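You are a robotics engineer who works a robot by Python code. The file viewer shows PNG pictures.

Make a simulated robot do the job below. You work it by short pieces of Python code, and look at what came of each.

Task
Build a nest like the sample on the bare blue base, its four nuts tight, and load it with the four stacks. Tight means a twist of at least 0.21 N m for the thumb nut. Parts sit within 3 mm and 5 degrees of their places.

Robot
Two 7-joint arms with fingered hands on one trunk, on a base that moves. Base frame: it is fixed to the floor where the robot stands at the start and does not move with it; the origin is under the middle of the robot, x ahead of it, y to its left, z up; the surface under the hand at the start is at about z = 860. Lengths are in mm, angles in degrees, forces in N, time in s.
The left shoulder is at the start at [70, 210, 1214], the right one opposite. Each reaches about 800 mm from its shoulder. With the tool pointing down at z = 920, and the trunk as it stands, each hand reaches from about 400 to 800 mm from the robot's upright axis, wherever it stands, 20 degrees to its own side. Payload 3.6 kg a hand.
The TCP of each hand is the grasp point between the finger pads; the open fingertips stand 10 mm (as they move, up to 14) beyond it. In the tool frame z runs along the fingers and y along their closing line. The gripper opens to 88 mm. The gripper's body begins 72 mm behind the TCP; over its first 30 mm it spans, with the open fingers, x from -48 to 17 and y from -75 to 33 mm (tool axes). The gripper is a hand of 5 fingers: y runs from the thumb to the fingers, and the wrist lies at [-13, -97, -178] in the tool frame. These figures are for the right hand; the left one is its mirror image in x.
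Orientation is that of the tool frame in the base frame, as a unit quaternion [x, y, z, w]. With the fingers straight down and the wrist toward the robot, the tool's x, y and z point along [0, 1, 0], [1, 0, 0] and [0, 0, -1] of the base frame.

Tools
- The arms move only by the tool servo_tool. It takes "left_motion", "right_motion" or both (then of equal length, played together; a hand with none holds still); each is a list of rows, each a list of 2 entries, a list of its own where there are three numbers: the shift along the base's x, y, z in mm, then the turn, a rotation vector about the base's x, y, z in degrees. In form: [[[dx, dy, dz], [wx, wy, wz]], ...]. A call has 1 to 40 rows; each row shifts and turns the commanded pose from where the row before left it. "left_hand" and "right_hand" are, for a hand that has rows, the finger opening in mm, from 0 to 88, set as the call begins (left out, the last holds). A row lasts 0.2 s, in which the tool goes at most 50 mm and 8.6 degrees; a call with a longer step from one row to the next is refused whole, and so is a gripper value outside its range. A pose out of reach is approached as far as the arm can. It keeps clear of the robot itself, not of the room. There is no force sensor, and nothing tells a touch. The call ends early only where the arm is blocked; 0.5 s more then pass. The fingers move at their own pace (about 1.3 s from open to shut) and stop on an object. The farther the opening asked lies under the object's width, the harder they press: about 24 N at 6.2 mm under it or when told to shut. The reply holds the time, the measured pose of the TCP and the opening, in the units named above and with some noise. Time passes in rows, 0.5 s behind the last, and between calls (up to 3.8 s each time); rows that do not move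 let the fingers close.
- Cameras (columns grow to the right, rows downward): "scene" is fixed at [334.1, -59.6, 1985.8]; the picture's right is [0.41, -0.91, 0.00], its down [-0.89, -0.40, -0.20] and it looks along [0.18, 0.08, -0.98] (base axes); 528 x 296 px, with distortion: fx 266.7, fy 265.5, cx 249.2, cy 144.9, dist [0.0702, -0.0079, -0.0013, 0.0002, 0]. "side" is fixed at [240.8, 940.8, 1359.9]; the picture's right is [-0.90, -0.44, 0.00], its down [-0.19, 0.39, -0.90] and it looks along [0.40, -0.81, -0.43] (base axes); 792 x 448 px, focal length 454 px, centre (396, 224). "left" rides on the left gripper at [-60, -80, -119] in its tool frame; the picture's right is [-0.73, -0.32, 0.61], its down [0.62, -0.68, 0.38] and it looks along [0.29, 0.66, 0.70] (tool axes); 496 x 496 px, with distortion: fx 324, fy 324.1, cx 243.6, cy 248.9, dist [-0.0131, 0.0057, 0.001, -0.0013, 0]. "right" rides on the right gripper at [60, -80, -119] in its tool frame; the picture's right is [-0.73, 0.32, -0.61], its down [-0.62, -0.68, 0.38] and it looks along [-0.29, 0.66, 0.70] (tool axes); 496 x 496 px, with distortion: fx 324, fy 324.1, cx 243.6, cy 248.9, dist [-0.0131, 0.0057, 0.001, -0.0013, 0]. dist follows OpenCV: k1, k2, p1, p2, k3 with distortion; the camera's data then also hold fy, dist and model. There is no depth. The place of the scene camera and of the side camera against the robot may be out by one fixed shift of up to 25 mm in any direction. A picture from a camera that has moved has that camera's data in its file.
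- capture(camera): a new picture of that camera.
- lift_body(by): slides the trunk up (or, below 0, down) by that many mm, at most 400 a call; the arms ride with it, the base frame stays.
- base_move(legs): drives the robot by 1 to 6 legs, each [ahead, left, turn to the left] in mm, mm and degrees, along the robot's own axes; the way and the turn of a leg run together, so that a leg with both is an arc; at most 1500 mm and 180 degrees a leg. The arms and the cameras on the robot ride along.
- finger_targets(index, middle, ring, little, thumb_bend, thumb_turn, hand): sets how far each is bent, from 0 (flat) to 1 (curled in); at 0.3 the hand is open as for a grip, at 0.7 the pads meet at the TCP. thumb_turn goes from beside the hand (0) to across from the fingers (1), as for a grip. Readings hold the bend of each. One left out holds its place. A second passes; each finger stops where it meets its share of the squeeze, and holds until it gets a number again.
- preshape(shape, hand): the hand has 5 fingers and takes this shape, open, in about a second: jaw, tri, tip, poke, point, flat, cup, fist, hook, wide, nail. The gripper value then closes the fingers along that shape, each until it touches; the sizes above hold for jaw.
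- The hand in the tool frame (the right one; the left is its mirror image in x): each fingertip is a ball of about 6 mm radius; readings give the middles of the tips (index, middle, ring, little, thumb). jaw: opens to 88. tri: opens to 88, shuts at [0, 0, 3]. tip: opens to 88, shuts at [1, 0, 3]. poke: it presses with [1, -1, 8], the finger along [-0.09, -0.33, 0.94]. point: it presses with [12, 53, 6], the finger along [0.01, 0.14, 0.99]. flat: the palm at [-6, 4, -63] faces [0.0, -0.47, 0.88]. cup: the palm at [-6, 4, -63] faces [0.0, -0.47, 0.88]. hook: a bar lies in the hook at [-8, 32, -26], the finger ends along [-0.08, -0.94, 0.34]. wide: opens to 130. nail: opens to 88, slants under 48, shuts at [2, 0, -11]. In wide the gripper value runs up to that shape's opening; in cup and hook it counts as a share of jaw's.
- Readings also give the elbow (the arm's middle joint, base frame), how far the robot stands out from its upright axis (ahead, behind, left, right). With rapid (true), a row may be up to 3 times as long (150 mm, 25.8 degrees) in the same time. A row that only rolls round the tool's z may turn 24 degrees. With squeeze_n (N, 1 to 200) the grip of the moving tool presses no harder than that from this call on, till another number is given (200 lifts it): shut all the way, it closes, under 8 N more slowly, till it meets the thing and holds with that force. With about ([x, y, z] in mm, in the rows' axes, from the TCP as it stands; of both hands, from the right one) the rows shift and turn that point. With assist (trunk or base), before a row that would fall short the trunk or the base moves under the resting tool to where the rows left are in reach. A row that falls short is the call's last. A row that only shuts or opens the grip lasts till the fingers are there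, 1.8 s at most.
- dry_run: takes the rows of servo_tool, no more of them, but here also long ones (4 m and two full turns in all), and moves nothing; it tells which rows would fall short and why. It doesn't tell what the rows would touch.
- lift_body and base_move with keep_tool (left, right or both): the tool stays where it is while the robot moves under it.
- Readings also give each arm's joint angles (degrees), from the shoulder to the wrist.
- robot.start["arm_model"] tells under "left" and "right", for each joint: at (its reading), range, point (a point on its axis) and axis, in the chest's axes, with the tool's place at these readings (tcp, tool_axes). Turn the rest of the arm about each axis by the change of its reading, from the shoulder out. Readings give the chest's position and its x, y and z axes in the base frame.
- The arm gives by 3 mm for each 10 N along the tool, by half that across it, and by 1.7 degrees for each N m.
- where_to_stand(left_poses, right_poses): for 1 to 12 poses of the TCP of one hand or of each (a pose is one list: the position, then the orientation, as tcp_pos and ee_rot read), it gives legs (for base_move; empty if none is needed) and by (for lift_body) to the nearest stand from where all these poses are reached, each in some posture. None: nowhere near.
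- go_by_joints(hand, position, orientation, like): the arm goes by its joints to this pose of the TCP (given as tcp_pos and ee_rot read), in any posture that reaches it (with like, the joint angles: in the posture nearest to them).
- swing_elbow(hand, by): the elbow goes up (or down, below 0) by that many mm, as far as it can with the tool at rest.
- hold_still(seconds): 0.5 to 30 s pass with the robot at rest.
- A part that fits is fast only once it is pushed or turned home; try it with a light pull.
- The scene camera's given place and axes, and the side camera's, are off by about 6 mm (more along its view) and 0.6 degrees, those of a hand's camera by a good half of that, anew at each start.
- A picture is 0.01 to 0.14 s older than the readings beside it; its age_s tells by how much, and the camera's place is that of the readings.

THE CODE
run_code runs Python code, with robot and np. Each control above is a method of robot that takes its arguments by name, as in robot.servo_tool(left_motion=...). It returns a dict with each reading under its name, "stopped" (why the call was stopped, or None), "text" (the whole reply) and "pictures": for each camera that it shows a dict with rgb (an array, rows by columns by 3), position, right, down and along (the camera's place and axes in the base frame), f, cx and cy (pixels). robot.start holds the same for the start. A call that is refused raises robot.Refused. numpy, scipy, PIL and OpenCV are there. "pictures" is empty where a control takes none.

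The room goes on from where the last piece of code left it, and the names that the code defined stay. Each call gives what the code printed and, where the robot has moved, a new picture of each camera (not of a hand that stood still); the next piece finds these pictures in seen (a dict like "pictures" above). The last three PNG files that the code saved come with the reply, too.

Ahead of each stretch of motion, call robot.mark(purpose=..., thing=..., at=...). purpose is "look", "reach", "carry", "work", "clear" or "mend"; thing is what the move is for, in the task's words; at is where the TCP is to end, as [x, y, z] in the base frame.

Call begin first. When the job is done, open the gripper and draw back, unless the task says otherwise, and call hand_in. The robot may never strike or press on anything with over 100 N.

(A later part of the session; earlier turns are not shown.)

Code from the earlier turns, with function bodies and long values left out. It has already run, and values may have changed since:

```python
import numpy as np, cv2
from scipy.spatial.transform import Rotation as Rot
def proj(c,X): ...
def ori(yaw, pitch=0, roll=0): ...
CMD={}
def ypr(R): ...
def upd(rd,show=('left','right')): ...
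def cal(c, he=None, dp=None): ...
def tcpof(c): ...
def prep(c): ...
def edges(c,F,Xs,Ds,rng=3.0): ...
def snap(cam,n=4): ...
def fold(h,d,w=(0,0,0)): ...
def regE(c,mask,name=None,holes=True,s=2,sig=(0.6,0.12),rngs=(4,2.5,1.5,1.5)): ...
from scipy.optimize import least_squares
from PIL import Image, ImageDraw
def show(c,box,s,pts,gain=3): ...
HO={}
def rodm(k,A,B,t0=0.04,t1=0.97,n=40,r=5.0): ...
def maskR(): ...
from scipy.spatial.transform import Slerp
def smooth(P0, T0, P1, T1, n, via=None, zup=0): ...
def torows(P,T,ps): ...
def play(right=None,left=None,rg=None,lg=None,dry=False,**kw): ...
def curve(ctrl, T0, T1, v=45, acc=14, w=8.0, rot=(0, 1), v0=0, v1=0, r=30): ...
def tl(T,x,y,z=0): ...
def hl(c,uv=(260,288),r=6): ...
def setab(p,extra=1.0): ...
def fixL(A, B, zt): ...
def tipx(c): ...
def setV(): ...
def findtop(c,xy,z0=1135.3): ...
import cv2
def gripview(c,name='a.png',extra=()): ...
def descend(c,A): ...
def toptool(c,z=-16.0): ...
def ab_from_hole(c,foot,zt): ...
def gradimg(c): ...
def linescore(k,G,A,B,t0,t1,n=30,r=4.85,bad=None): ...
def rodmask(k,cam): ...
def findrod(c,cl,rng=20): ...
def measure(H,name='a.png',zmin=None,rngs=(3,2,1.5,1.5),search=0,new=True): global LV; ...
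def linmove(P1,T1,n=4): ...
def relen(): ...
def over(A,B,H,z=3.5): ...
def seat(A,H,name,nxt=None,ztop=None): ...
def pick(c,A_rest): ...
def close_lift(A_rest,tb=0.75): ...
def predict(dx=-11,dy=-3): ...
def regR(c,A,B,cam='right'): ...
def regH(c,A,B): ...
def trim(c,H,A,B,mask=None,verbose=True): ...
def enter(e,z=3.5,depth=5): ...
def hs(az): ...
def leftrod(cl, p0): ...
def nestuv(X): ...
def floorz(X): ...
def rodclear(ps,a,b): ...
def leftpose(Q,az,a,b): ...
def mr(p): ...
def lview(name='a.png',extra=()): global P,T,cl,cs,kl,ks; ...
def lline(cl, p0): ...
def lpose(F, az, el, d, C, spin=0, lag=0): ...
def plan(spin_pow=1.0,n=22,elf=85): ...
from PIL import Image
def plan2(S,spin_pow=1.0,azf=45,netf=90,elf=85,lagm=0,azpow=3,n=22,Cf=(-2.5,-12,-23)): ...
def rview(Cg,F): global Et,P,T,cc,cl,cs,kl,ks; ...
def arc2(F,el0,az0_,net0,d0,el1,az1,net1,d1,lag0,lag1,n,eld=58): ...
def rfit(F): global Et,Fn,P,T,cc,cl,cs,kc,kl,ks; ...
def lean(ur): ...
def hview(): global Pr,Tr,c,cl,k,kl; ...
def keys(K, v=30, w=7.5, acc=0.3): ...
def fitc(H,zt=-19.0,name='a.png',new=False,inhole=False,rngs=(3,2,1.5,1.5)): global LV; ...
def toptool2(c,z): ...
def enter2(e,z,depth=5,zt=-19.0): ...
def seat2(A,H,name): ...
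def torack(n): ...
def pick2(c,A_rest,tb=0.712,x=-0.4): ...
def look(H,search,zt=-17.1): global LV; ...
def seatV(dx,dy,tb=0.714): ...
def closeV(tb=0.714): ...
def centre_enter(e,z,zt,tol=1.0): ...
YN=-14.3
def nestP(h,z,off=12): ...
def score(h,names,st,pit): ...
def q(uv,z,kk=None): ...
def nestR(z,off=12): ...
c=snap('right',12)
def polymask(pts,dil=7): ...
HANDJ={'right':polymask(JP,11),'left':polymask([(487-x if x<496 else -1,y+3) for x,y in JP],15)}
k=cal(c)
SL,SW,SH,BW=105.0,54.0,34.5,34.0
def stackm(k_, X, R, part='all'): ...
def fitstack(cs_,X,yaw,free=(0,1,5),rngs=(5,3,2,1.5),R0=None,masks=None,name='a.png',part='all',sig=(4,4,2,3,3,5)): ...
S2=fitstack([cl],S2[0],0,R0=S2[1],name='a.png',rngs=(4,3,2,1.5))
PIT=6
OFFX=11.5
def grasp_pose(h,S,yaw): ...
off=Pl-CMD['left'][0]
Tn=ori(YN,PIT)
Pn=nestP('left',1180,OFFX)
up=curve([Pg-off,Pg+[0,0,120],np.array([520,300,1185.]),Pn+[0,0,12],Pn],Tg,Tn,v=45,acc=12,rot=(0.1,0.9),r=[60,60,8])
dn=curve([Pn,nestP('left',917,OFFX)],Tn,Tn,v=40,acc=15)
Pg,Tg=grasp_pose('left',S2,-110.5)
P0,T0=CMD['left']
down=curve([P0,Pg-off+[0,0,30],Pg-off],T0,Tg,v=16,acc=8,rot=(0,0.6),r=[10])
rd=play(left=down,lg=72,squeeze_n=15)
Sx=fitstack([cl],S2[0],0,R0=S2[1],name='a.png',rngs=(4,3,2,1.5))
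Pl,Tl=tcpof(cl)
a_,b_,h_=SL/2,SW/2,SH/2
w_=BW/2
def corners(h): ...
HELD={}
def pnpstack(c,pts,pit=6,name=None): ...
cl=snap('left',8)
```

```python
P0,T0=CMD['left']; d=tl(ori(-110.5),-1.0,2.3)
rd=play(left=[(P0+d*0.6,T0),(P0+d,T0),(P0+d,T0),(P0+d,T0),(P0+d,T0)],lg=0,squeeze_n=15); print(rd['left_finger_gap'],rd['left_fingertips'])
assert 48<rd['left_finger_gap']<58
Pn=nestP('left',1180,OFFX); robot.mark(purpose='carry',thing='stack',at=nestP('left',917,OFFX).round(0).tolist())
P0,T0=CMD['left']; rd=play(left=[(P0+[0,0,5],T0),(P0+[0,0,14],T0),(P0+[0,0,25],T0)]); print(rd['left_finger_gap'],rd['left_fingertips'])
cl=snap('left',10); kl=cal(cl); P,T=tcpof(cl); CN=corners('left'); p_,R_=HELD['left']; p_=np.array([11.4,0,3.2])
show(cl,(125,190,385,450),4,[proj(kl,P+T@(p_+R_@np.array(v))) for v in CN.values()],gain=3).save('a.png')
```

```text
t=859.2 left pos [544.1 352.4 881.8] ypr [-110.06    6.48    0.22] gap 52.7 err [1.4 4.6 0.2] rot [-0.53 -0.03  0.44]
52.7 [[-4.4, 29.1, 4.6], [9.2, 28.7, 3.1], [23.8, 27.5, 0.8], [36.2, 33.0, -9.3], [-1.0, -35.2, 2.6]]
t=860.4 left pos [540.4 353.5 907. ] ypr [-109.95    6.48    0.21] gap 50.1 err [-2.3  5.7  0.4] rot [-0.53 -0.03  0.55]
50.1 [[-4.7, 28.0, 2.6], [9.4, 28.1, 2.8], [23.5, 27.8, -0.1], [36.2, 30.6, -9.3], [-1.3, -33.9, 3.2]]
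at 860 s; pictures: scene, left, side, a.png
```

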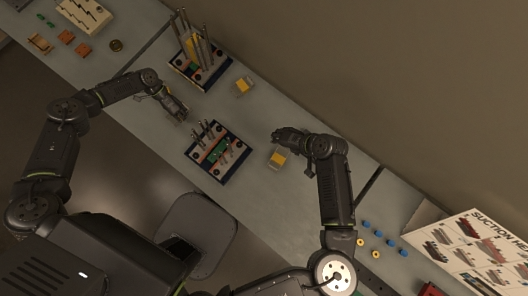

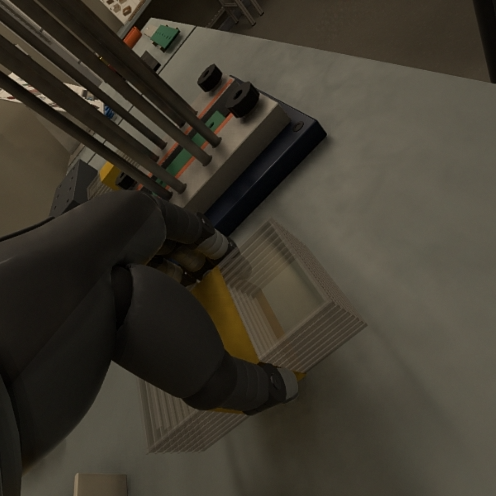

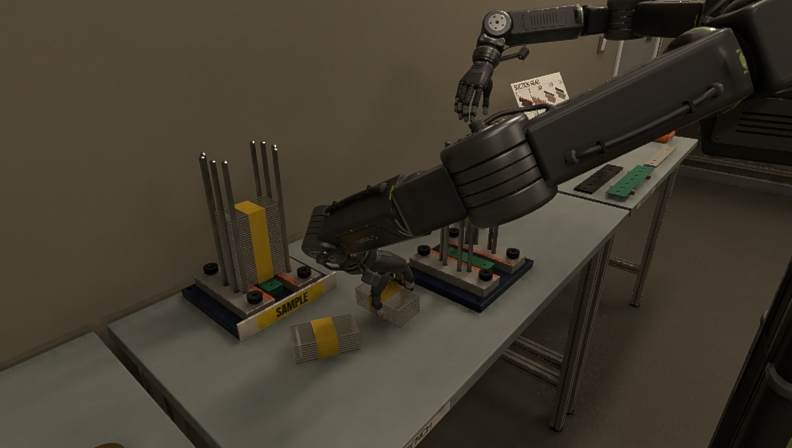

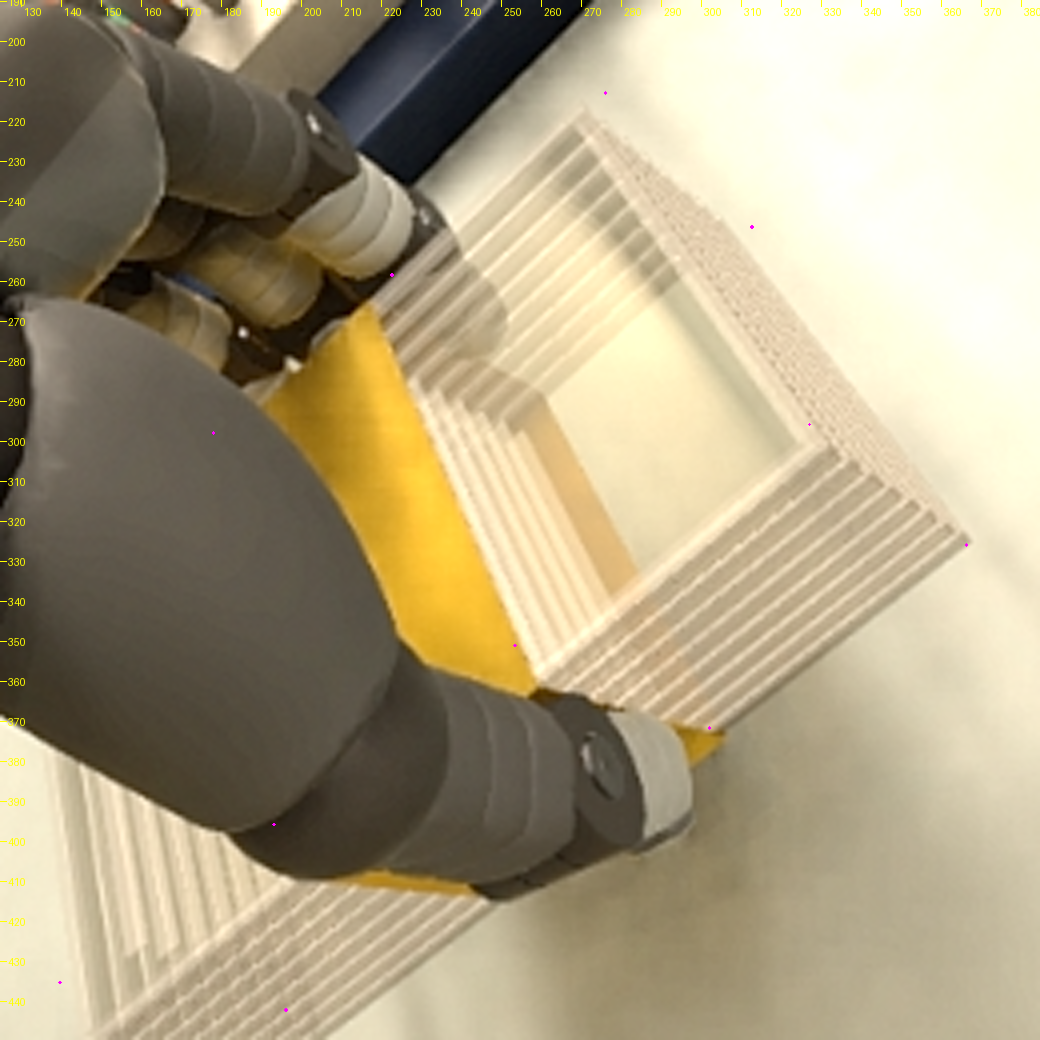

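```python
X,R=pnpstack(cl,{'nTf':(271,217),'nTt':(332,299.5),'nBt':(367.5,325),'bTf':(217.5,264.5),'bTt':(259.5,361),'bBt':(306.5,373),'fTt':(148,451.5),'fBt':(203,452)})
def cornerview(c,name='a.png',r=11,s=11):
    h=c['cam']; k_=cal(c); P,T=tcpof(c); CN=corners(h); p_,R_=HELD[h]; names=['nTf','nTt','nBt','nBf','bTf','bTt','bBt','fTt','fBt']; W_=Image.new('RGB',(2*r*s*5+40,2*r*s*2+10))
    for i,n in enumerate(names):
        u=proj(k_,P+T@(p_+R_@np.array(CN[n]))); q_=np.clip(u.round().astype(int),r,495-r); im=show(c,(q_[0]-r,q_[1]-r,q_[0]+r,q_[1]+r),s,[u],gain=3); ImageDraw.Draw(im).text((4,2*r*s-14),n+' %.1f %.1f'%tuple(u),fill=(255,0,0)); W_.paste(im,((2*r*s+8)*(i%5),(2*r*s+8)*(i//5)))
    W_.save(name)
cornerview(cl,r=12,s=12)
```

```text
in tool [12.4  -3.1   3.59] rot [-3.47  0.58  3.55] res 1.13 0.65 | world [552.6 350.7 902.2] yaw -106.54 tilt [1.63 3.44]
at 860 s; pictures: a.png
```

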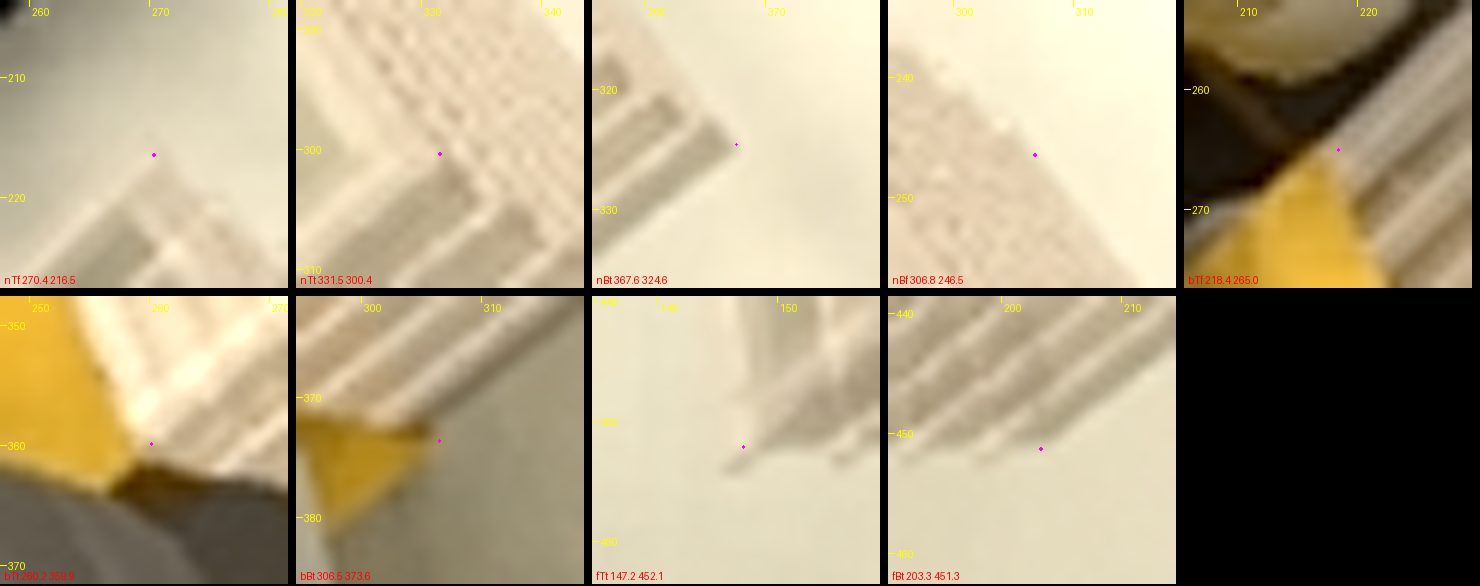

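```python
RN=Rot.from_euler('z',YN+90,degrees=True).as_matrix(); NC=np.mean([HO[n] for n in HO],0); print(NC, [np.round(RN.T@(HO[n]-NC),1)[:2].tolist() for n in HO])
def handpts(h):
    S=[]
    def chain(pts):
        for (p,r),(q,s) in zip(pts[:-1],pts[1:]):
            for t in np.linspace(0,1,4): S.append((*(np.array(p)*(1-t)+np.array(q)*t),r*(1-t)+s*t))
    for x in (5,-9,-23,-37): chain([((x,30,3),6.5),((x,40,-12),7),((x,48,-33),8.5),((x,22,-68),11)])
    chain([((0,-35,2),7),((0,-43,-16),8.5),((0,-49,-45),13),((0,-52,-80),19)])
    for x in (9,-40):
        for y in np.linspace(-67,25,8):
            for z in (-80,-95): S.append((x,y,z,8))
    ax=np.array([0,-0.604,-0.797]); e2=np.array([0,0.797,-0.604])
    for t in (0,15,30,45):
        for a in np.linspace(0,6.28,17)[:-1]: S.append((*(np.array([-13,-42,-105])+ax*t+30*(np.cos(a)*np.array([1,0,0])+np.sin(a)*e2)),6))
    S.append((-13,-97,-178,58)); chain([((20,-62,-125),9),((62,-86,-126),20)])
    S=np.array(S,float)
    if h=='left': S[:,0]*=-1
    return S
def handclear(h,P,T):
    S=handpts(h); X=P+S[:,:3]@T.T; best=(1e9,)
    for n in HO:
        d=np.hypot(np.linalg.norm(X[:,:2]-HO[n][:2],axis=1),np.maximum(0,X[:,2]-1147))-4.9-S[:,3]; i=d.argmin()
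        if d[i]<best[0]: best=(round(d[i],1),n,S[i,:3].round(0).tolist())
    return best
def stackclear(h,P,T):
    p_,R_=HELD[h]; X,R=P+T@p_,T@R_; out=1e9
    for n in HO:
        L=(np.c_[np.tile(HO[n][:2],(26,1)),np.linspace(897,1147,26)]-X)@R; q_=np.maximum(np.abs(L)-[a_,b_,h_],0); out=min(out,np.linalg.norm(q_,axis=1).min()-4.9)
    return round(out,1)
def stacktool(h,X,R=None):
    p_,R_=HELD[h]; T=(RN if R is None else R)@R_.T; return np.array(X,float)-T@p_,T
for z in (1175,1150,1100,1050,1000,960,915.5):
    P_,T_=stacktool('left',np.r_[NC[:2],z]); print(z,P_.round(1),ypr(T_),handclear('left',P_,T_),stackclear('left',P_,T_))
P0,T0=CMD['left']; Pn,Tn=stacktool('left',np.r_[NC[:2],1147+h_+12]); Pn=Pn-off
up=curve([P0,P0+[-8,-5,150],np.array([515,290,1195.]),Pn+[0,0,14],Pn],T0,Tn,v=45,acc=10,rot=(0.1,0.9),r=[60,60,10])
print([(handclear('left',*p)[0],stackclear('left',*p)) for p in up])
dn=curve([Pn,Pn-[0,0,261]],Tn,Tn,v=40,acc=15); print(len(up),play(left=up+dn,dry=True).split('\n')[0][:300])
```

```text
[476.26 130.63 897.8 ] [[-47.9, 33.6], [-58.8, 17.0], [-58.8, -17.0], [-47.9, -33.6], [47.9, -33.6], [58.8, -17.0], [58.8, 17.0], [47.9, 33.6]]
1175 [ 475.2  117.9 1178.6] [-17.86   2.51   0.47] (np.float64(28.1), 'Lfc', [37.0, 30.0, 3.0]) 7.6
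1150 [ 475.2  117.9 1153.6] [-17.86   2.51   0.47] (np.float64(14.5), 'Lfc', [37.0, 30.0, 3.0]) 1.4
1100 [ 475.2  117.9 1103.6] [-17.86   2.51   0.47] (np.float64(13.4), 'Lfc', [37.0, 39.0, -45.0]) 1.4
1050 [ 475.2  117.9 1053.6] [-17.86   2.51   0.47] (np.float64(6.5), 'Lnc', [40.0, -41.0, -80.0]) 1.4
1000 [ 475.2  117.9 1003.6] [-17.86   2.51   0.47] (np.float64(6.5), 'Lnc', [40.0, -41.0, -80.0]) 1.4
960 [475.2 117.9 963.6] [-17.86   2.51   0.47] (np.float64(6.5), 'Lnc', [40.0, -41.0, -80.0]) 1.4
915.5 [475.2 117.9 919.1] [-17.86   2.51   0.47] (np.float64(6.5), 'Lnc', [40.0, -41.0, -80.0]) 1.4
[(np.float64(108.4), np.float64(136.4)), (np.float64(107.8), np.float64(135.8)), (np.float64(106.9), np.float64(134.9)), (np.float64(107.0), np.float64(133.9)), (np.float64(106.0), np.float64(127.7)), (np.float64(102.7), np.float64(119.9)), (np.float64(97.5), np.float64(109.9)), (np.float64(90.5), np.float64(97.9)), (np.float64(82.8), np.float64(84.4)), (np.float64(80.7), np.float64(70.8)), (np.float64(73.2), np.float64(52.6)), (np.float64(58.7), np.float64(34.0)), (np.float64(43.6), np.float64(23.6)), (np.float64(36.8), np.float64(22.8)), (np.float64(33.5), np.float64(22.8)), (np.float64(36.1), np.float64(23.1)), (np.float64(39.6), np.float64(22.8)), (np.float64(35.0), np.float64(14.6)), (np.float64(31.0), np.float64(9.8))]
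19 every row is in reach
at 860 s; pictures: scene, side
```

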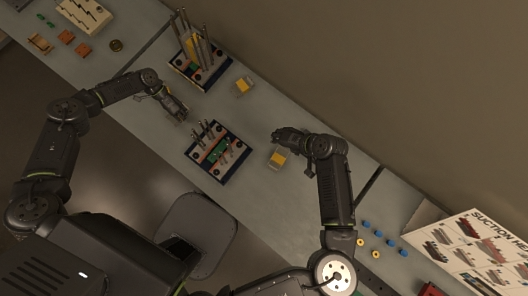

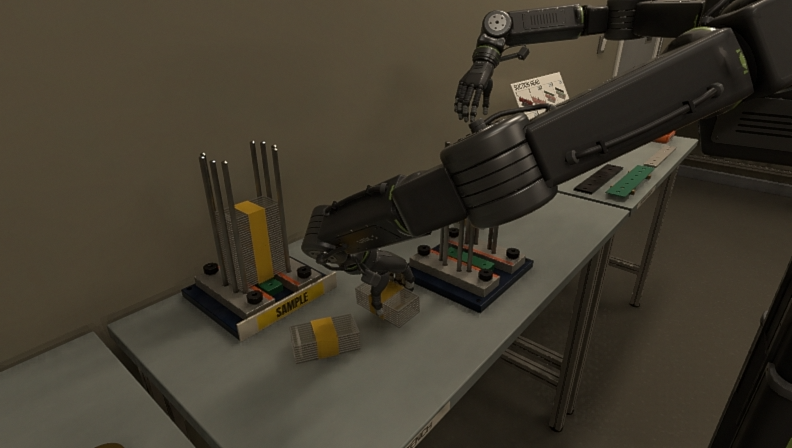

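```python
rd=play(left=up); print(rd['left_finger_gap'],rd['left_joint angles'],rd['chest position'])
def nestview(h,name='a.png',other='b.png'):
    global cl,c,kl,k
    cl=snap('left',10); c=snap('right',10); me=cl if h=='left' else c; ot=c if h=='left' else cl
    P,T=tcpof(me); p_,R_=HELD[h]; X,R=P+T@p_,T@R_; CN=corners(h); kk=cal(me)
    tops=[HO[n]+[0,0,249.2] for n in HO]; cs_=[X+R@np.array(v) for v in CN.values()]
    box=(100,170,430,496) if h=='left' else (60,170,390,496)
    show(me,box,3,[proj(kk,x) for x in tops+cs_],gain=3).save(name)
    ko=cal(ot); u=proj(ko,np.r_[NC[:2],min(X[2],1150)]).astype(int); u=np.clip(u,95,400)
    show(ot,(u[0]-95,u[1]-95,u[0]+95,u[1]+95),5,[proj(ko,x) for x in tops+cs_],gain=3).save(other)
    print('stack by arm',(RN.T@(X-NC)).round(1),np.degrees(Rot.from_matrix(RN.T@R).as_rotvec()).round(2))
nestview('left'); cornerview(cl,'c.png',r=12,s=12)
```

```text
t=865.3 left pos [ 477.9  122.7 1181.5] ypr [-17.48   3.25   0.75] gap 47.3 err [ 0.2  5.6 -0.5] rot [ 0.04 -0.78  0.38]
47.3 [108.8, 30.4, -108.0, 126.8, 56.2, -73.3, 94.3] [22.4, 147.0, 1349.6]
stack by arm [  4.7   0.1 278.9] [-0.78 -0.23  0.46]
at 865 s; pictures: scene, left, side, a.png, b.png, c.png
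```

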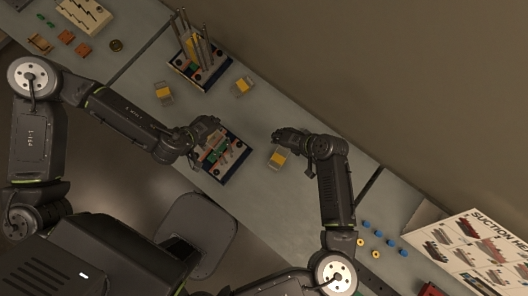

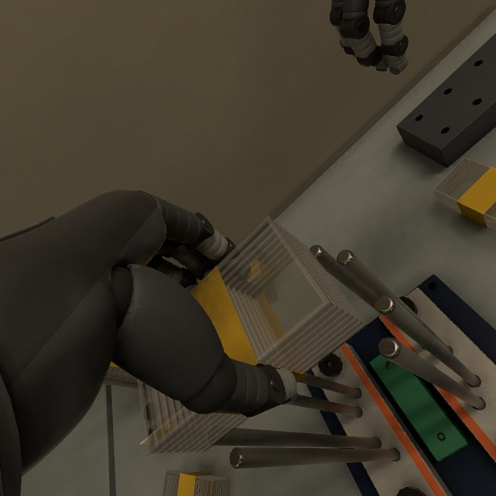

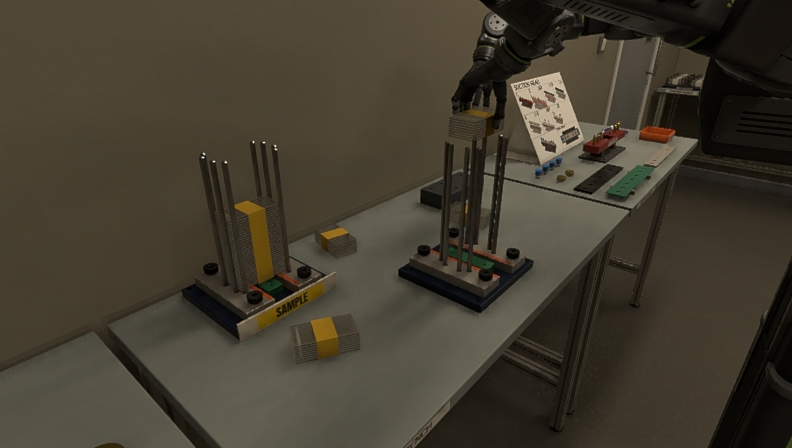

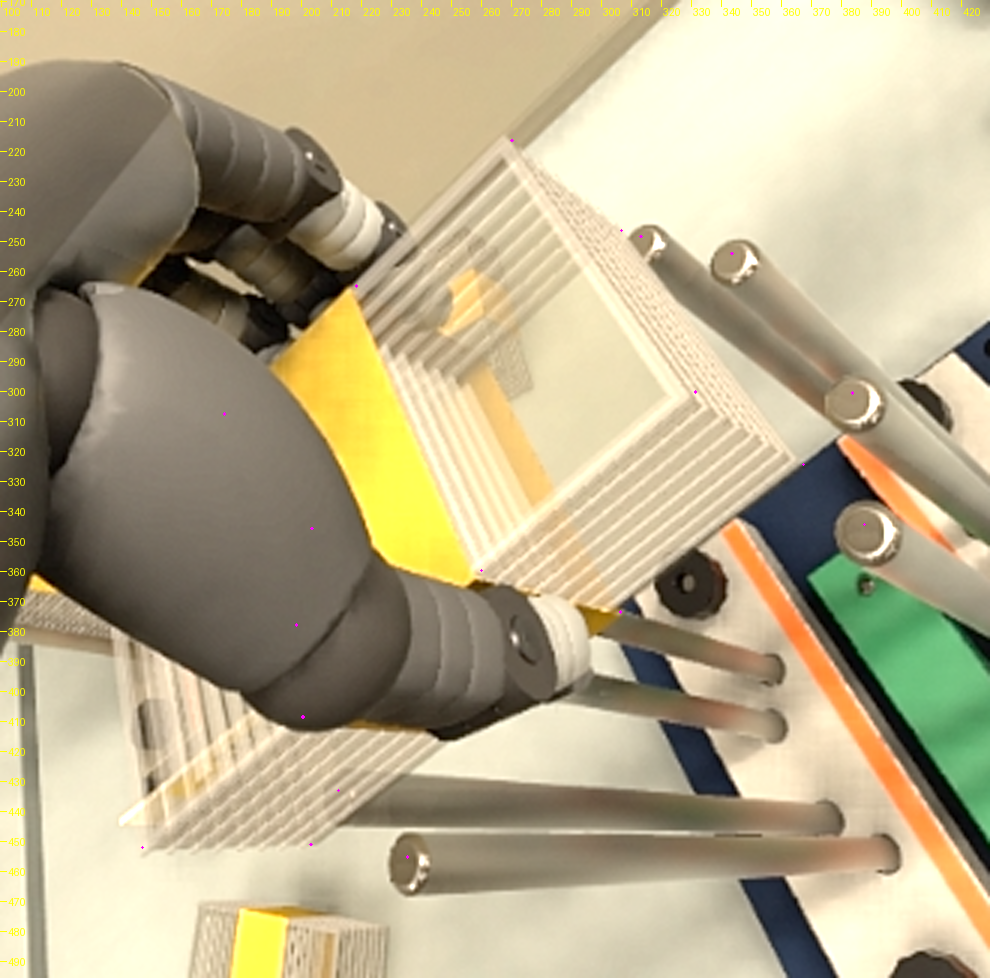

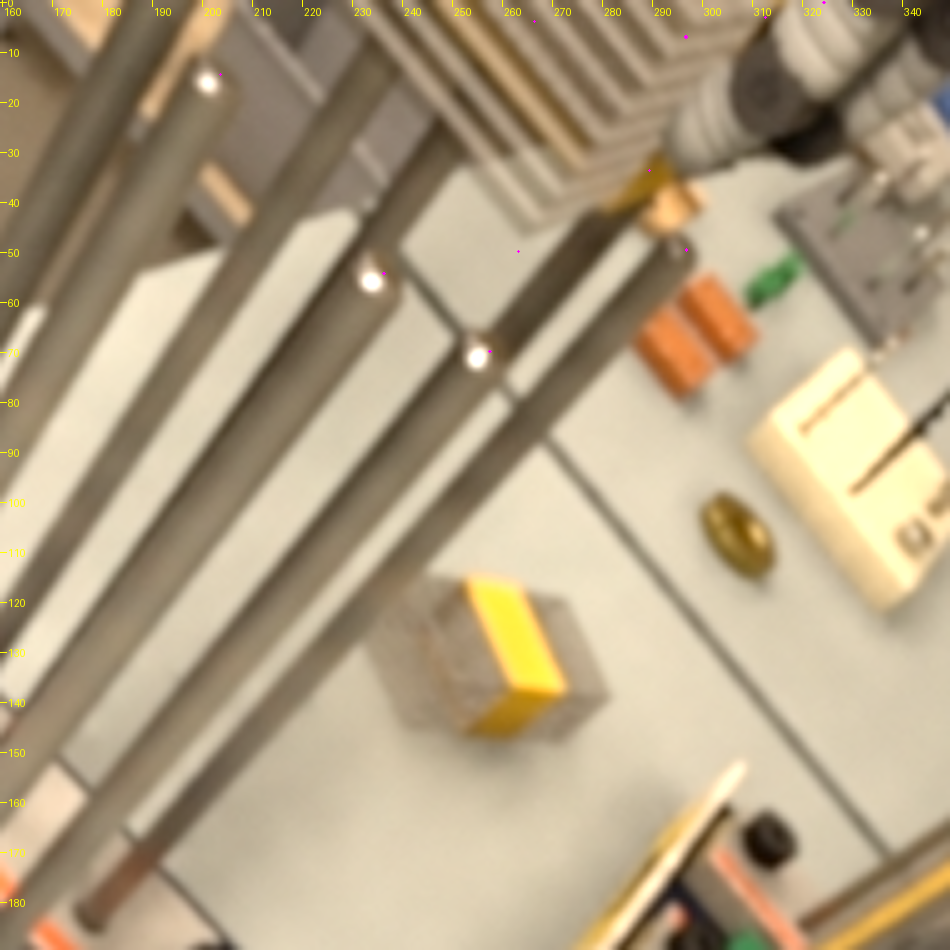

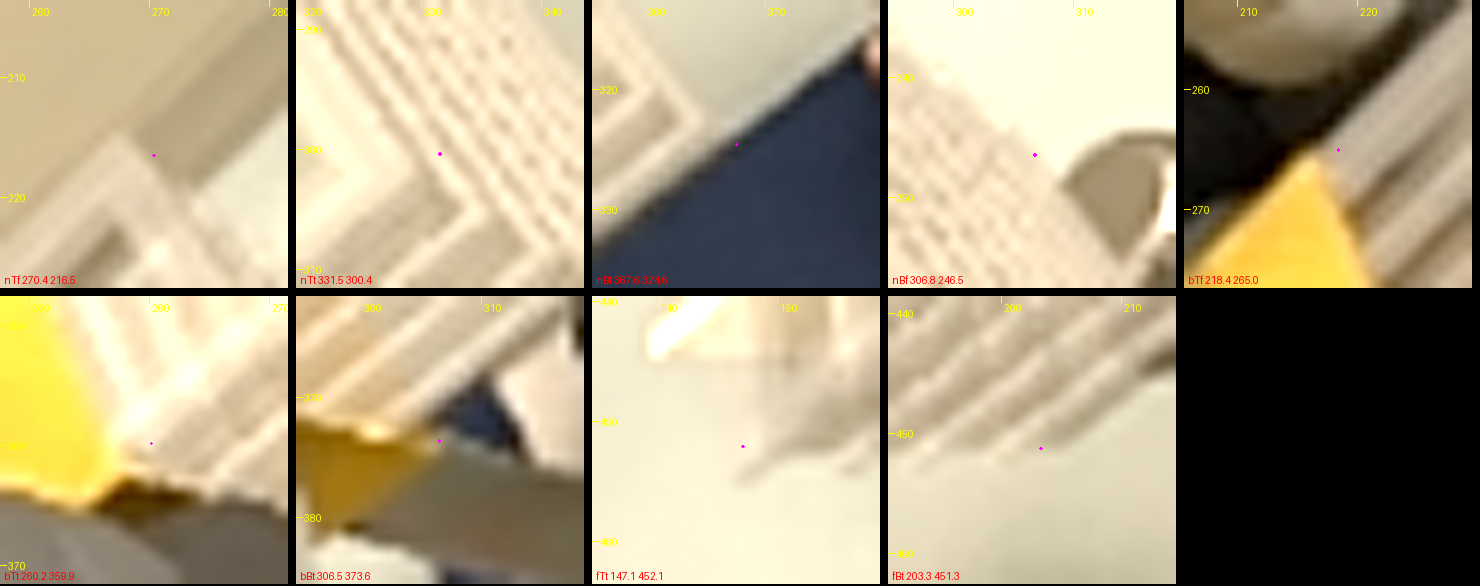

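```python
def stackmask(c,h,dil=9):
    k_=cal(c); src=c if c['cam']==h else None
    P,T=tcpof(c) if src is not None else tcpof(cl if h=='left' else globals()['c'])
    p_,R_=HELD[h]; V=np.array([[i*a_,j*b_,l*h_] for i in(-1,1) for j in(-1,1) for l in(-1,1)]); U=proj(k_,P+(p_+V@R_.T)@T.T)
    return polymask(cv2.convexHull(U.astype(np.float32)).reshape(-1,2).round().tolist(),dil)
def regN(c,mask,rngs=(5,3,2,1.5),zmin=905,name=None):
    F=prep(c); pr=np.r_[[3.]*3,[0.4]*3]; c.setdefault('dp',np.zeros(6)); rods=[(HO[n]+[0,0,249.2],HO[n]) for n in HO]
    for rng in rngs:
        k_=cal(c); D=[]; dist=[np.linalg.norm((a-k_['position'])[:2]) for a,b in rods]
        polys=[]
        for a,b in rods:
            X,_=rodm(k_,a+[0,0,3],b,0.0,1.0,24,5.2); front=(X-k_['position'])@k_['along']>25; u=proj(k_,X[front]) if front.sum()>3 else None
            polys.append(polymask(cv2.convexHull(np.clip(u,-2000,2500).astype(np.float32)).reshape(-1,2).round().tolist(),5) if u is not None else np.zeros((496,496),bool))
        for j,(a,b) in enumerate(rods):
            X,Tn=rodm(k_,a,b,0.02,(1147-zmin)/249.2,26,4.9)
            dv=(a-k_['position'])*[1,1,0]; dv/=np.linalg.norm(dv); an=np.arctan2(dv[1],dv[0])+np.linspace(-1.2,1.2,9); rr=np.c_[np.cos(an),np.sin(an),0*an]
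            steep=(k_['position'][2]-1147)>dist[j]*1.0
            if k_['position'][2]>1170: X=np.r_[X,a+(rr*4.9-[0,0,0.8] if steep else rr*4.1)]; Tn=np.r_[Tn,np.c_[-rr[:,1],rr[:,0],0*an]]
            dep=(X-k_['position'])@k_['along']; u=proj(k_,X); ok=(dep>25)&(u[:,0]>6)&(u[:,1]>6)&(u[:,0]<489)&(u[:,1]<489)&(np.linalg.norm(X-k_['position'],axis=1)<1.7*dep)
            if not ok.any(): continue
            X,Tn,u=X[ok],Tn[ok],u[ok]; E,nr,ok=edges(k_,F,X,Tn,rng); q_=u.round().astype(int); ok&=~mask[q_[:,1],q_[:,0]]
            for i in range(8):
                if i!=j: ok&=~polys[i][q_[:,1],q_[:,0]] | ((dist[i]>dist[j]) & (X[:,2]>1135))
            D.append((X[ok],E[ok],nr[ok]))
        X,E,nr=[np.concatenate(x) for x in zip(*D)]
        f=lambda d:np.r_[((proj(cal(c,None,d),X)-E)*nr).sum(1)/0.5,d/pr]
        so=least_squares(f,c['dp'],loss='cauchy',x_scale=pr); c['dp']=so.x
    print('  regN',so.x.round(2),len(X),'med %.2f'%(np.median(np.abs(so.fun[:-6]))*0.5)); c['regpts']=X
def report(h,c_):
    P,T=tcpof(c_); p_,R_=HELD[h]; X,R=P+T@p_,T@R_; Rt=RN if (RN.T@R)[0,0]>0 else RN@np.diag([-1.,-1,1])
    e=RN.T@(X-NC); w=np.degrees(Rot.from_matrix(RN.T@R@Rt.T@RN).as_rotvec()); print('  stack vs pocket: v %.2f  u %.2f  bottom over rod tops %.1f  rot(v,-u,z)'%(e[0],-e[1],X[2]-h_-1147),w.round(2)); return X,R
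X,R=pnpstack(cl,{'nTf':(267.7,214.7),'nTt':(329.0,301.0),'nBt':(364.7,322.5),'bTf':(216.2,264.7),'bTt':(257.2,362.3),'bBt':(306.5,373.6),'fTt':(146.8,454.5),'fBt':(203.8,451.7)})
m=HANDJ['left']|stackmask(cl,'left'); regN(cl,m); X,R=report('left',cl)
kl=cal(cl); show(cl,(190,200,496,496),3,list(proj(kl,cl['regpts'])),gain=3).save('a.png')
print(cl['dp'],tcpof(cl)[0]-CMD['left'][0])
```

```text
in tool [12.51 -3.5   2.23] rot [-4.23  1.72  3.52] res 1.81 0.71 | world [ 476.9  135.5 1178. ] yaw -13.85 tilt [-1.24  1.26]
  regN [-0.29 -0.99  2.88 -0.03 -0.06 -0.26] 230 med 0.31
  stack vs pocket: v 3.82  u -0.56  bottom over rod tops 16.6  rot(v,-u,z) [-1.57  0.94  0.2 ]
[-0.29 -0.99  2.88 -0.03 -0.06 -0.26] [-1.61  4.42  1.17]
at 865 s; pictures: a.png
```

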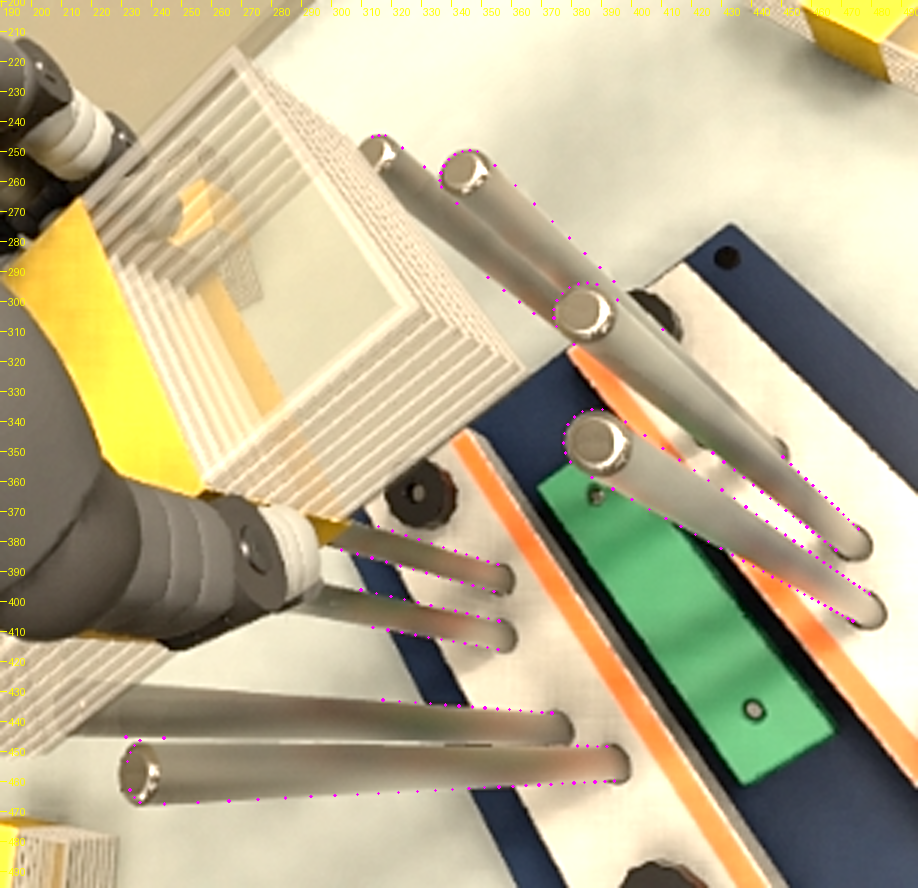

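```python
def stackmove(h,X,R,zbot,fr=(0.3,0.65,0.9,1.0)):
    Rt=RN if (RN.T@R)[0,0]>0 else RN@np.diag([-1.,-1,1]); dR=Rt@R.T; P0,T0=CMD[h]; P,T=tcpof(cl if h=='left' else c)
    Xt=np.r_[NC[:2],zbot+h_]; P1=P0+(Xt+dR@(P-X)-P); sl=Slerp([0,1],Rot.from_matrix([T0,dR@T0]))
    return [(P0+(P1-P0)*f,sl(f).as_matrix()) for f in fr]
def check(h,name='a.png'):
    global cl,c
    me=snap(h,10)
    if h=='left': cl=me
    else: c=me
    regN(me,HANDJ[h]|stackmask(me,h)); X,R=report(h,me); kk=cal(me); CN=corners(h)
    box=(130,195,420,480) if h=='left' else (67,195,357,480)
    show(me,box,4,[proj(kk,X+R@np.array(v)) for v in CN.values()]+[proj(kk,HO[n]+[0,0,249.2]) for n in HO],gain=3).save(name); return X,R
rd=play(left=stackmove('left',X,R,1150.5)); print(rd['left_finger_gap']); X,R=check('left'); cornerview(cl,'c.png',r=12,s=12)
cs=snap('side',10); ks=cal(cs); show(cs,(435,95,520,160),12,[proj(ks,X+R@np.array([i*a_,j*b_,l*h_])) for i in(-1,1) for j in(-1,1) for l in(-1,1)],gain=2.6).save('b.png')
```

```text
t=866.6 left pos [ 477.4  119.4 1167.6] ypr [-17.48   1.54   1.71] gap 47.2 err [ 0.1  6.2 -1. ] rot [ 0.18 -0.75  0.59]
47.2
  regN [-0.54 -0.72  0.06 -0.07  0.17 -0.23] 237 med 0.31
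  stack vs pocket: v 0.76  u 0.90  bottom over rod tops 2.2  rot(v,-u,z) [ 0.21 -0.06  0.15]
at 867 s; pictures: scene, left, side, a.png, c.png, b.png
```

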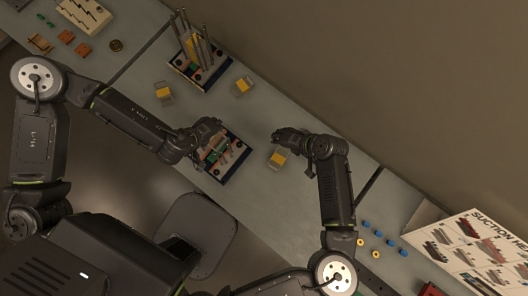

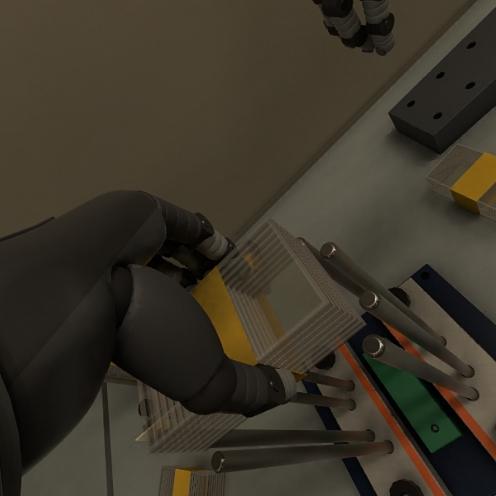

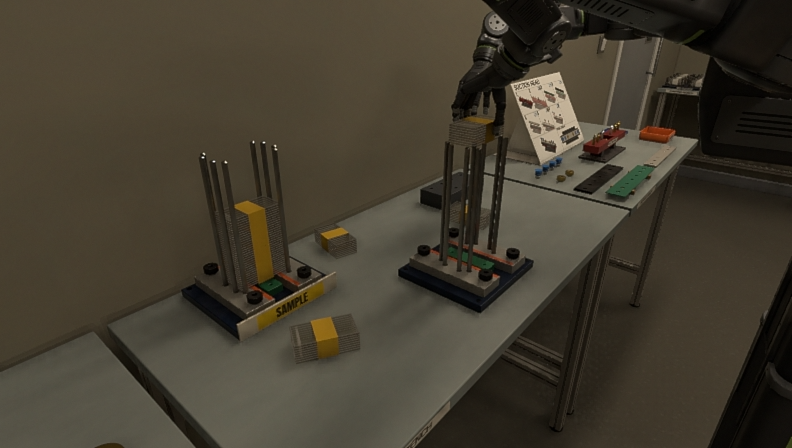

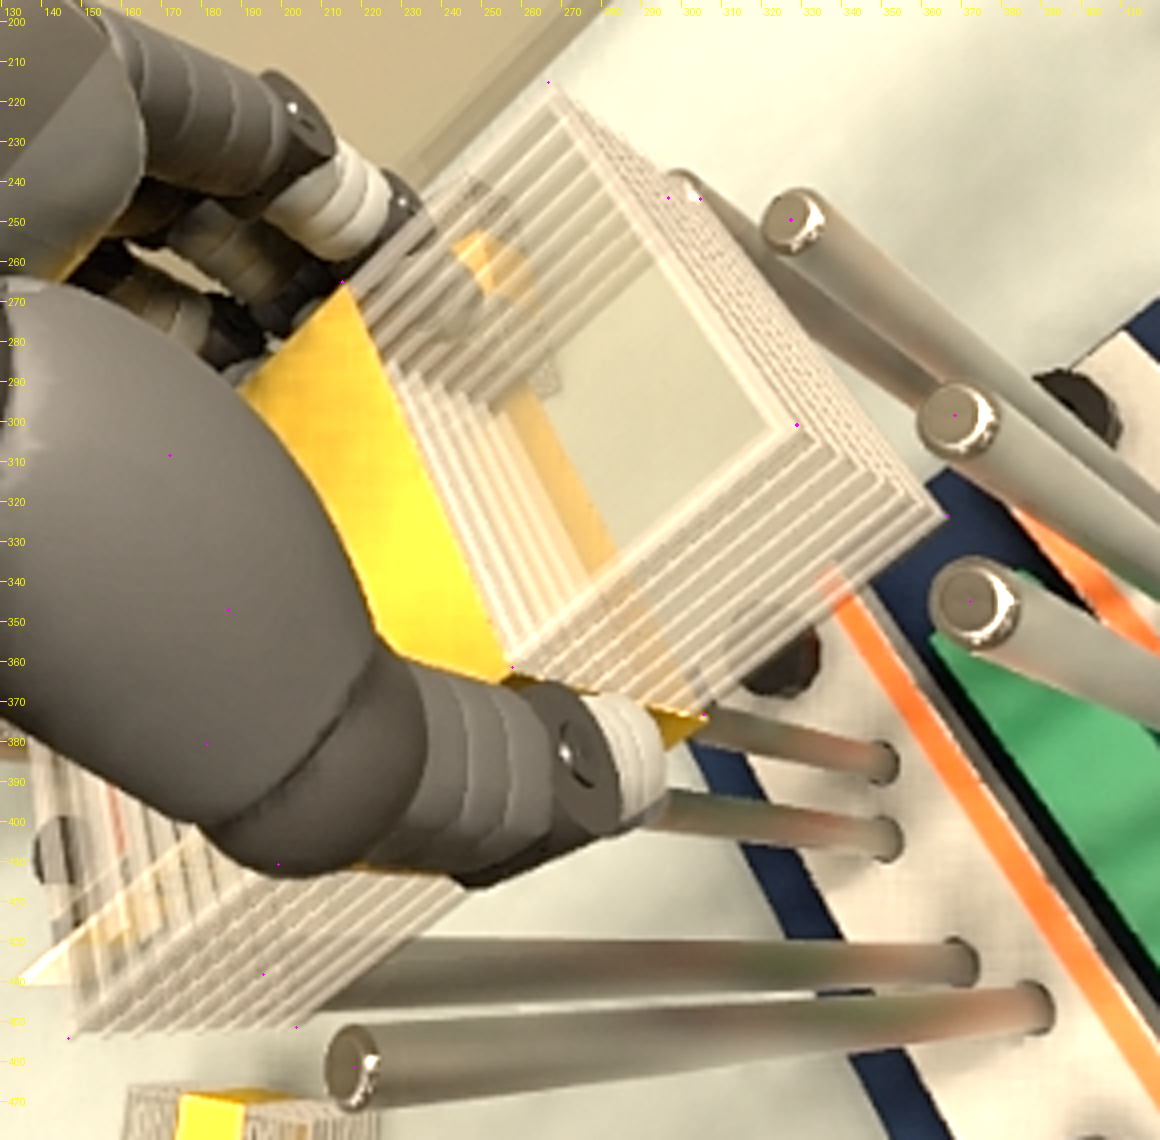

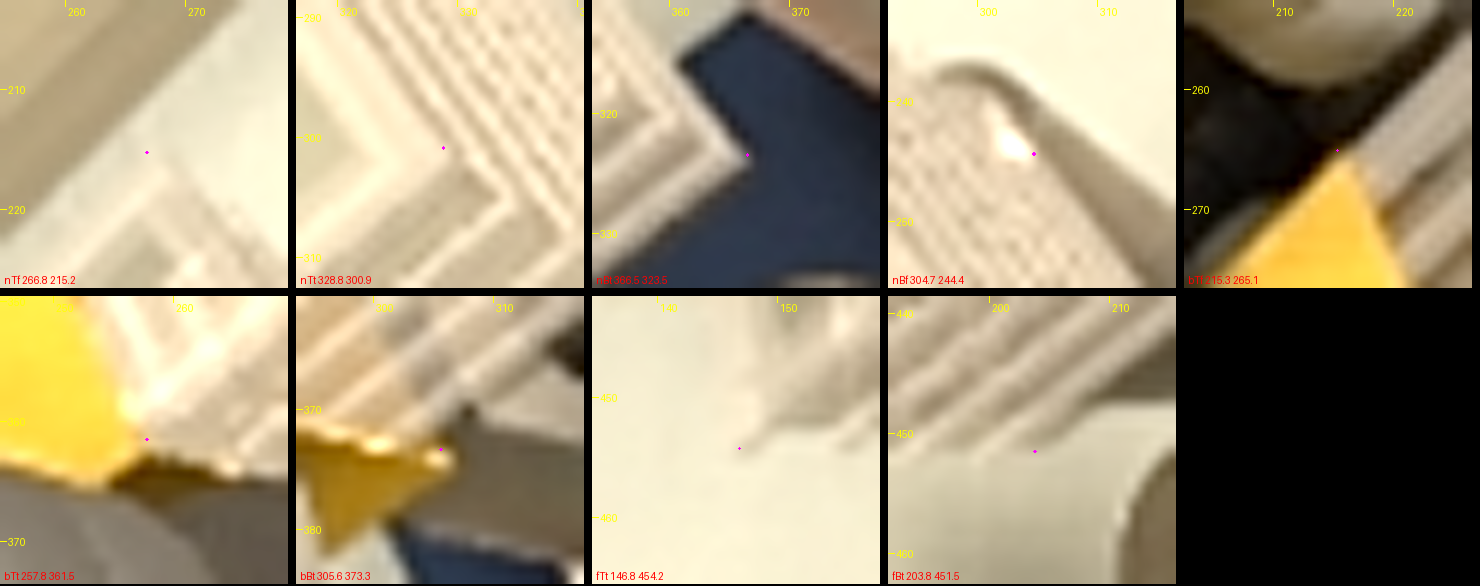

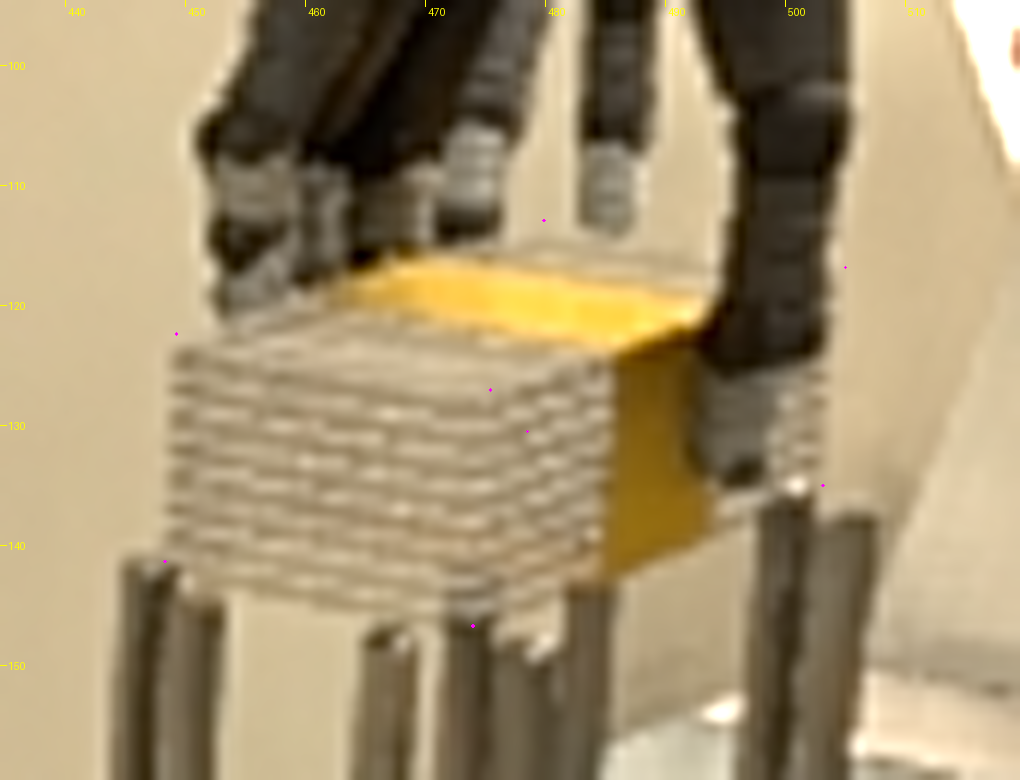

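```python
P0,T0=CMD['left']; d=-RN@np.array([0.5,-0.6,0])
rd=play(left=[(P0+d+[0,0,-1],T0),(P0+d+[0,0,-4],T0),(P0+d+[0,0,-8],T0),(P0+d+[0,0,-13],T0)]); print(rd['left_finger_gap']); X,R=check('left')
```

```text
t=867.9 left pos [ 476.5  119.  1155. ] ypr [-17.54   1.54   1.71] gap 47.2 err [-0.1  6.1 -0.6] rot [ 0.18 -0.74  0.53]
47.2
  regN [-0.81 -0.54 -2.04  0.03 -0.04 -0.34] 202 med 0.29
  stack vs pocket: v -0.51  u -1.08  bottom over rod tops -11.3  rot(v,-u,z) [ 0.12 -0.17  0.04]
at 868 s; pictures: scene, left, side, a.png
```

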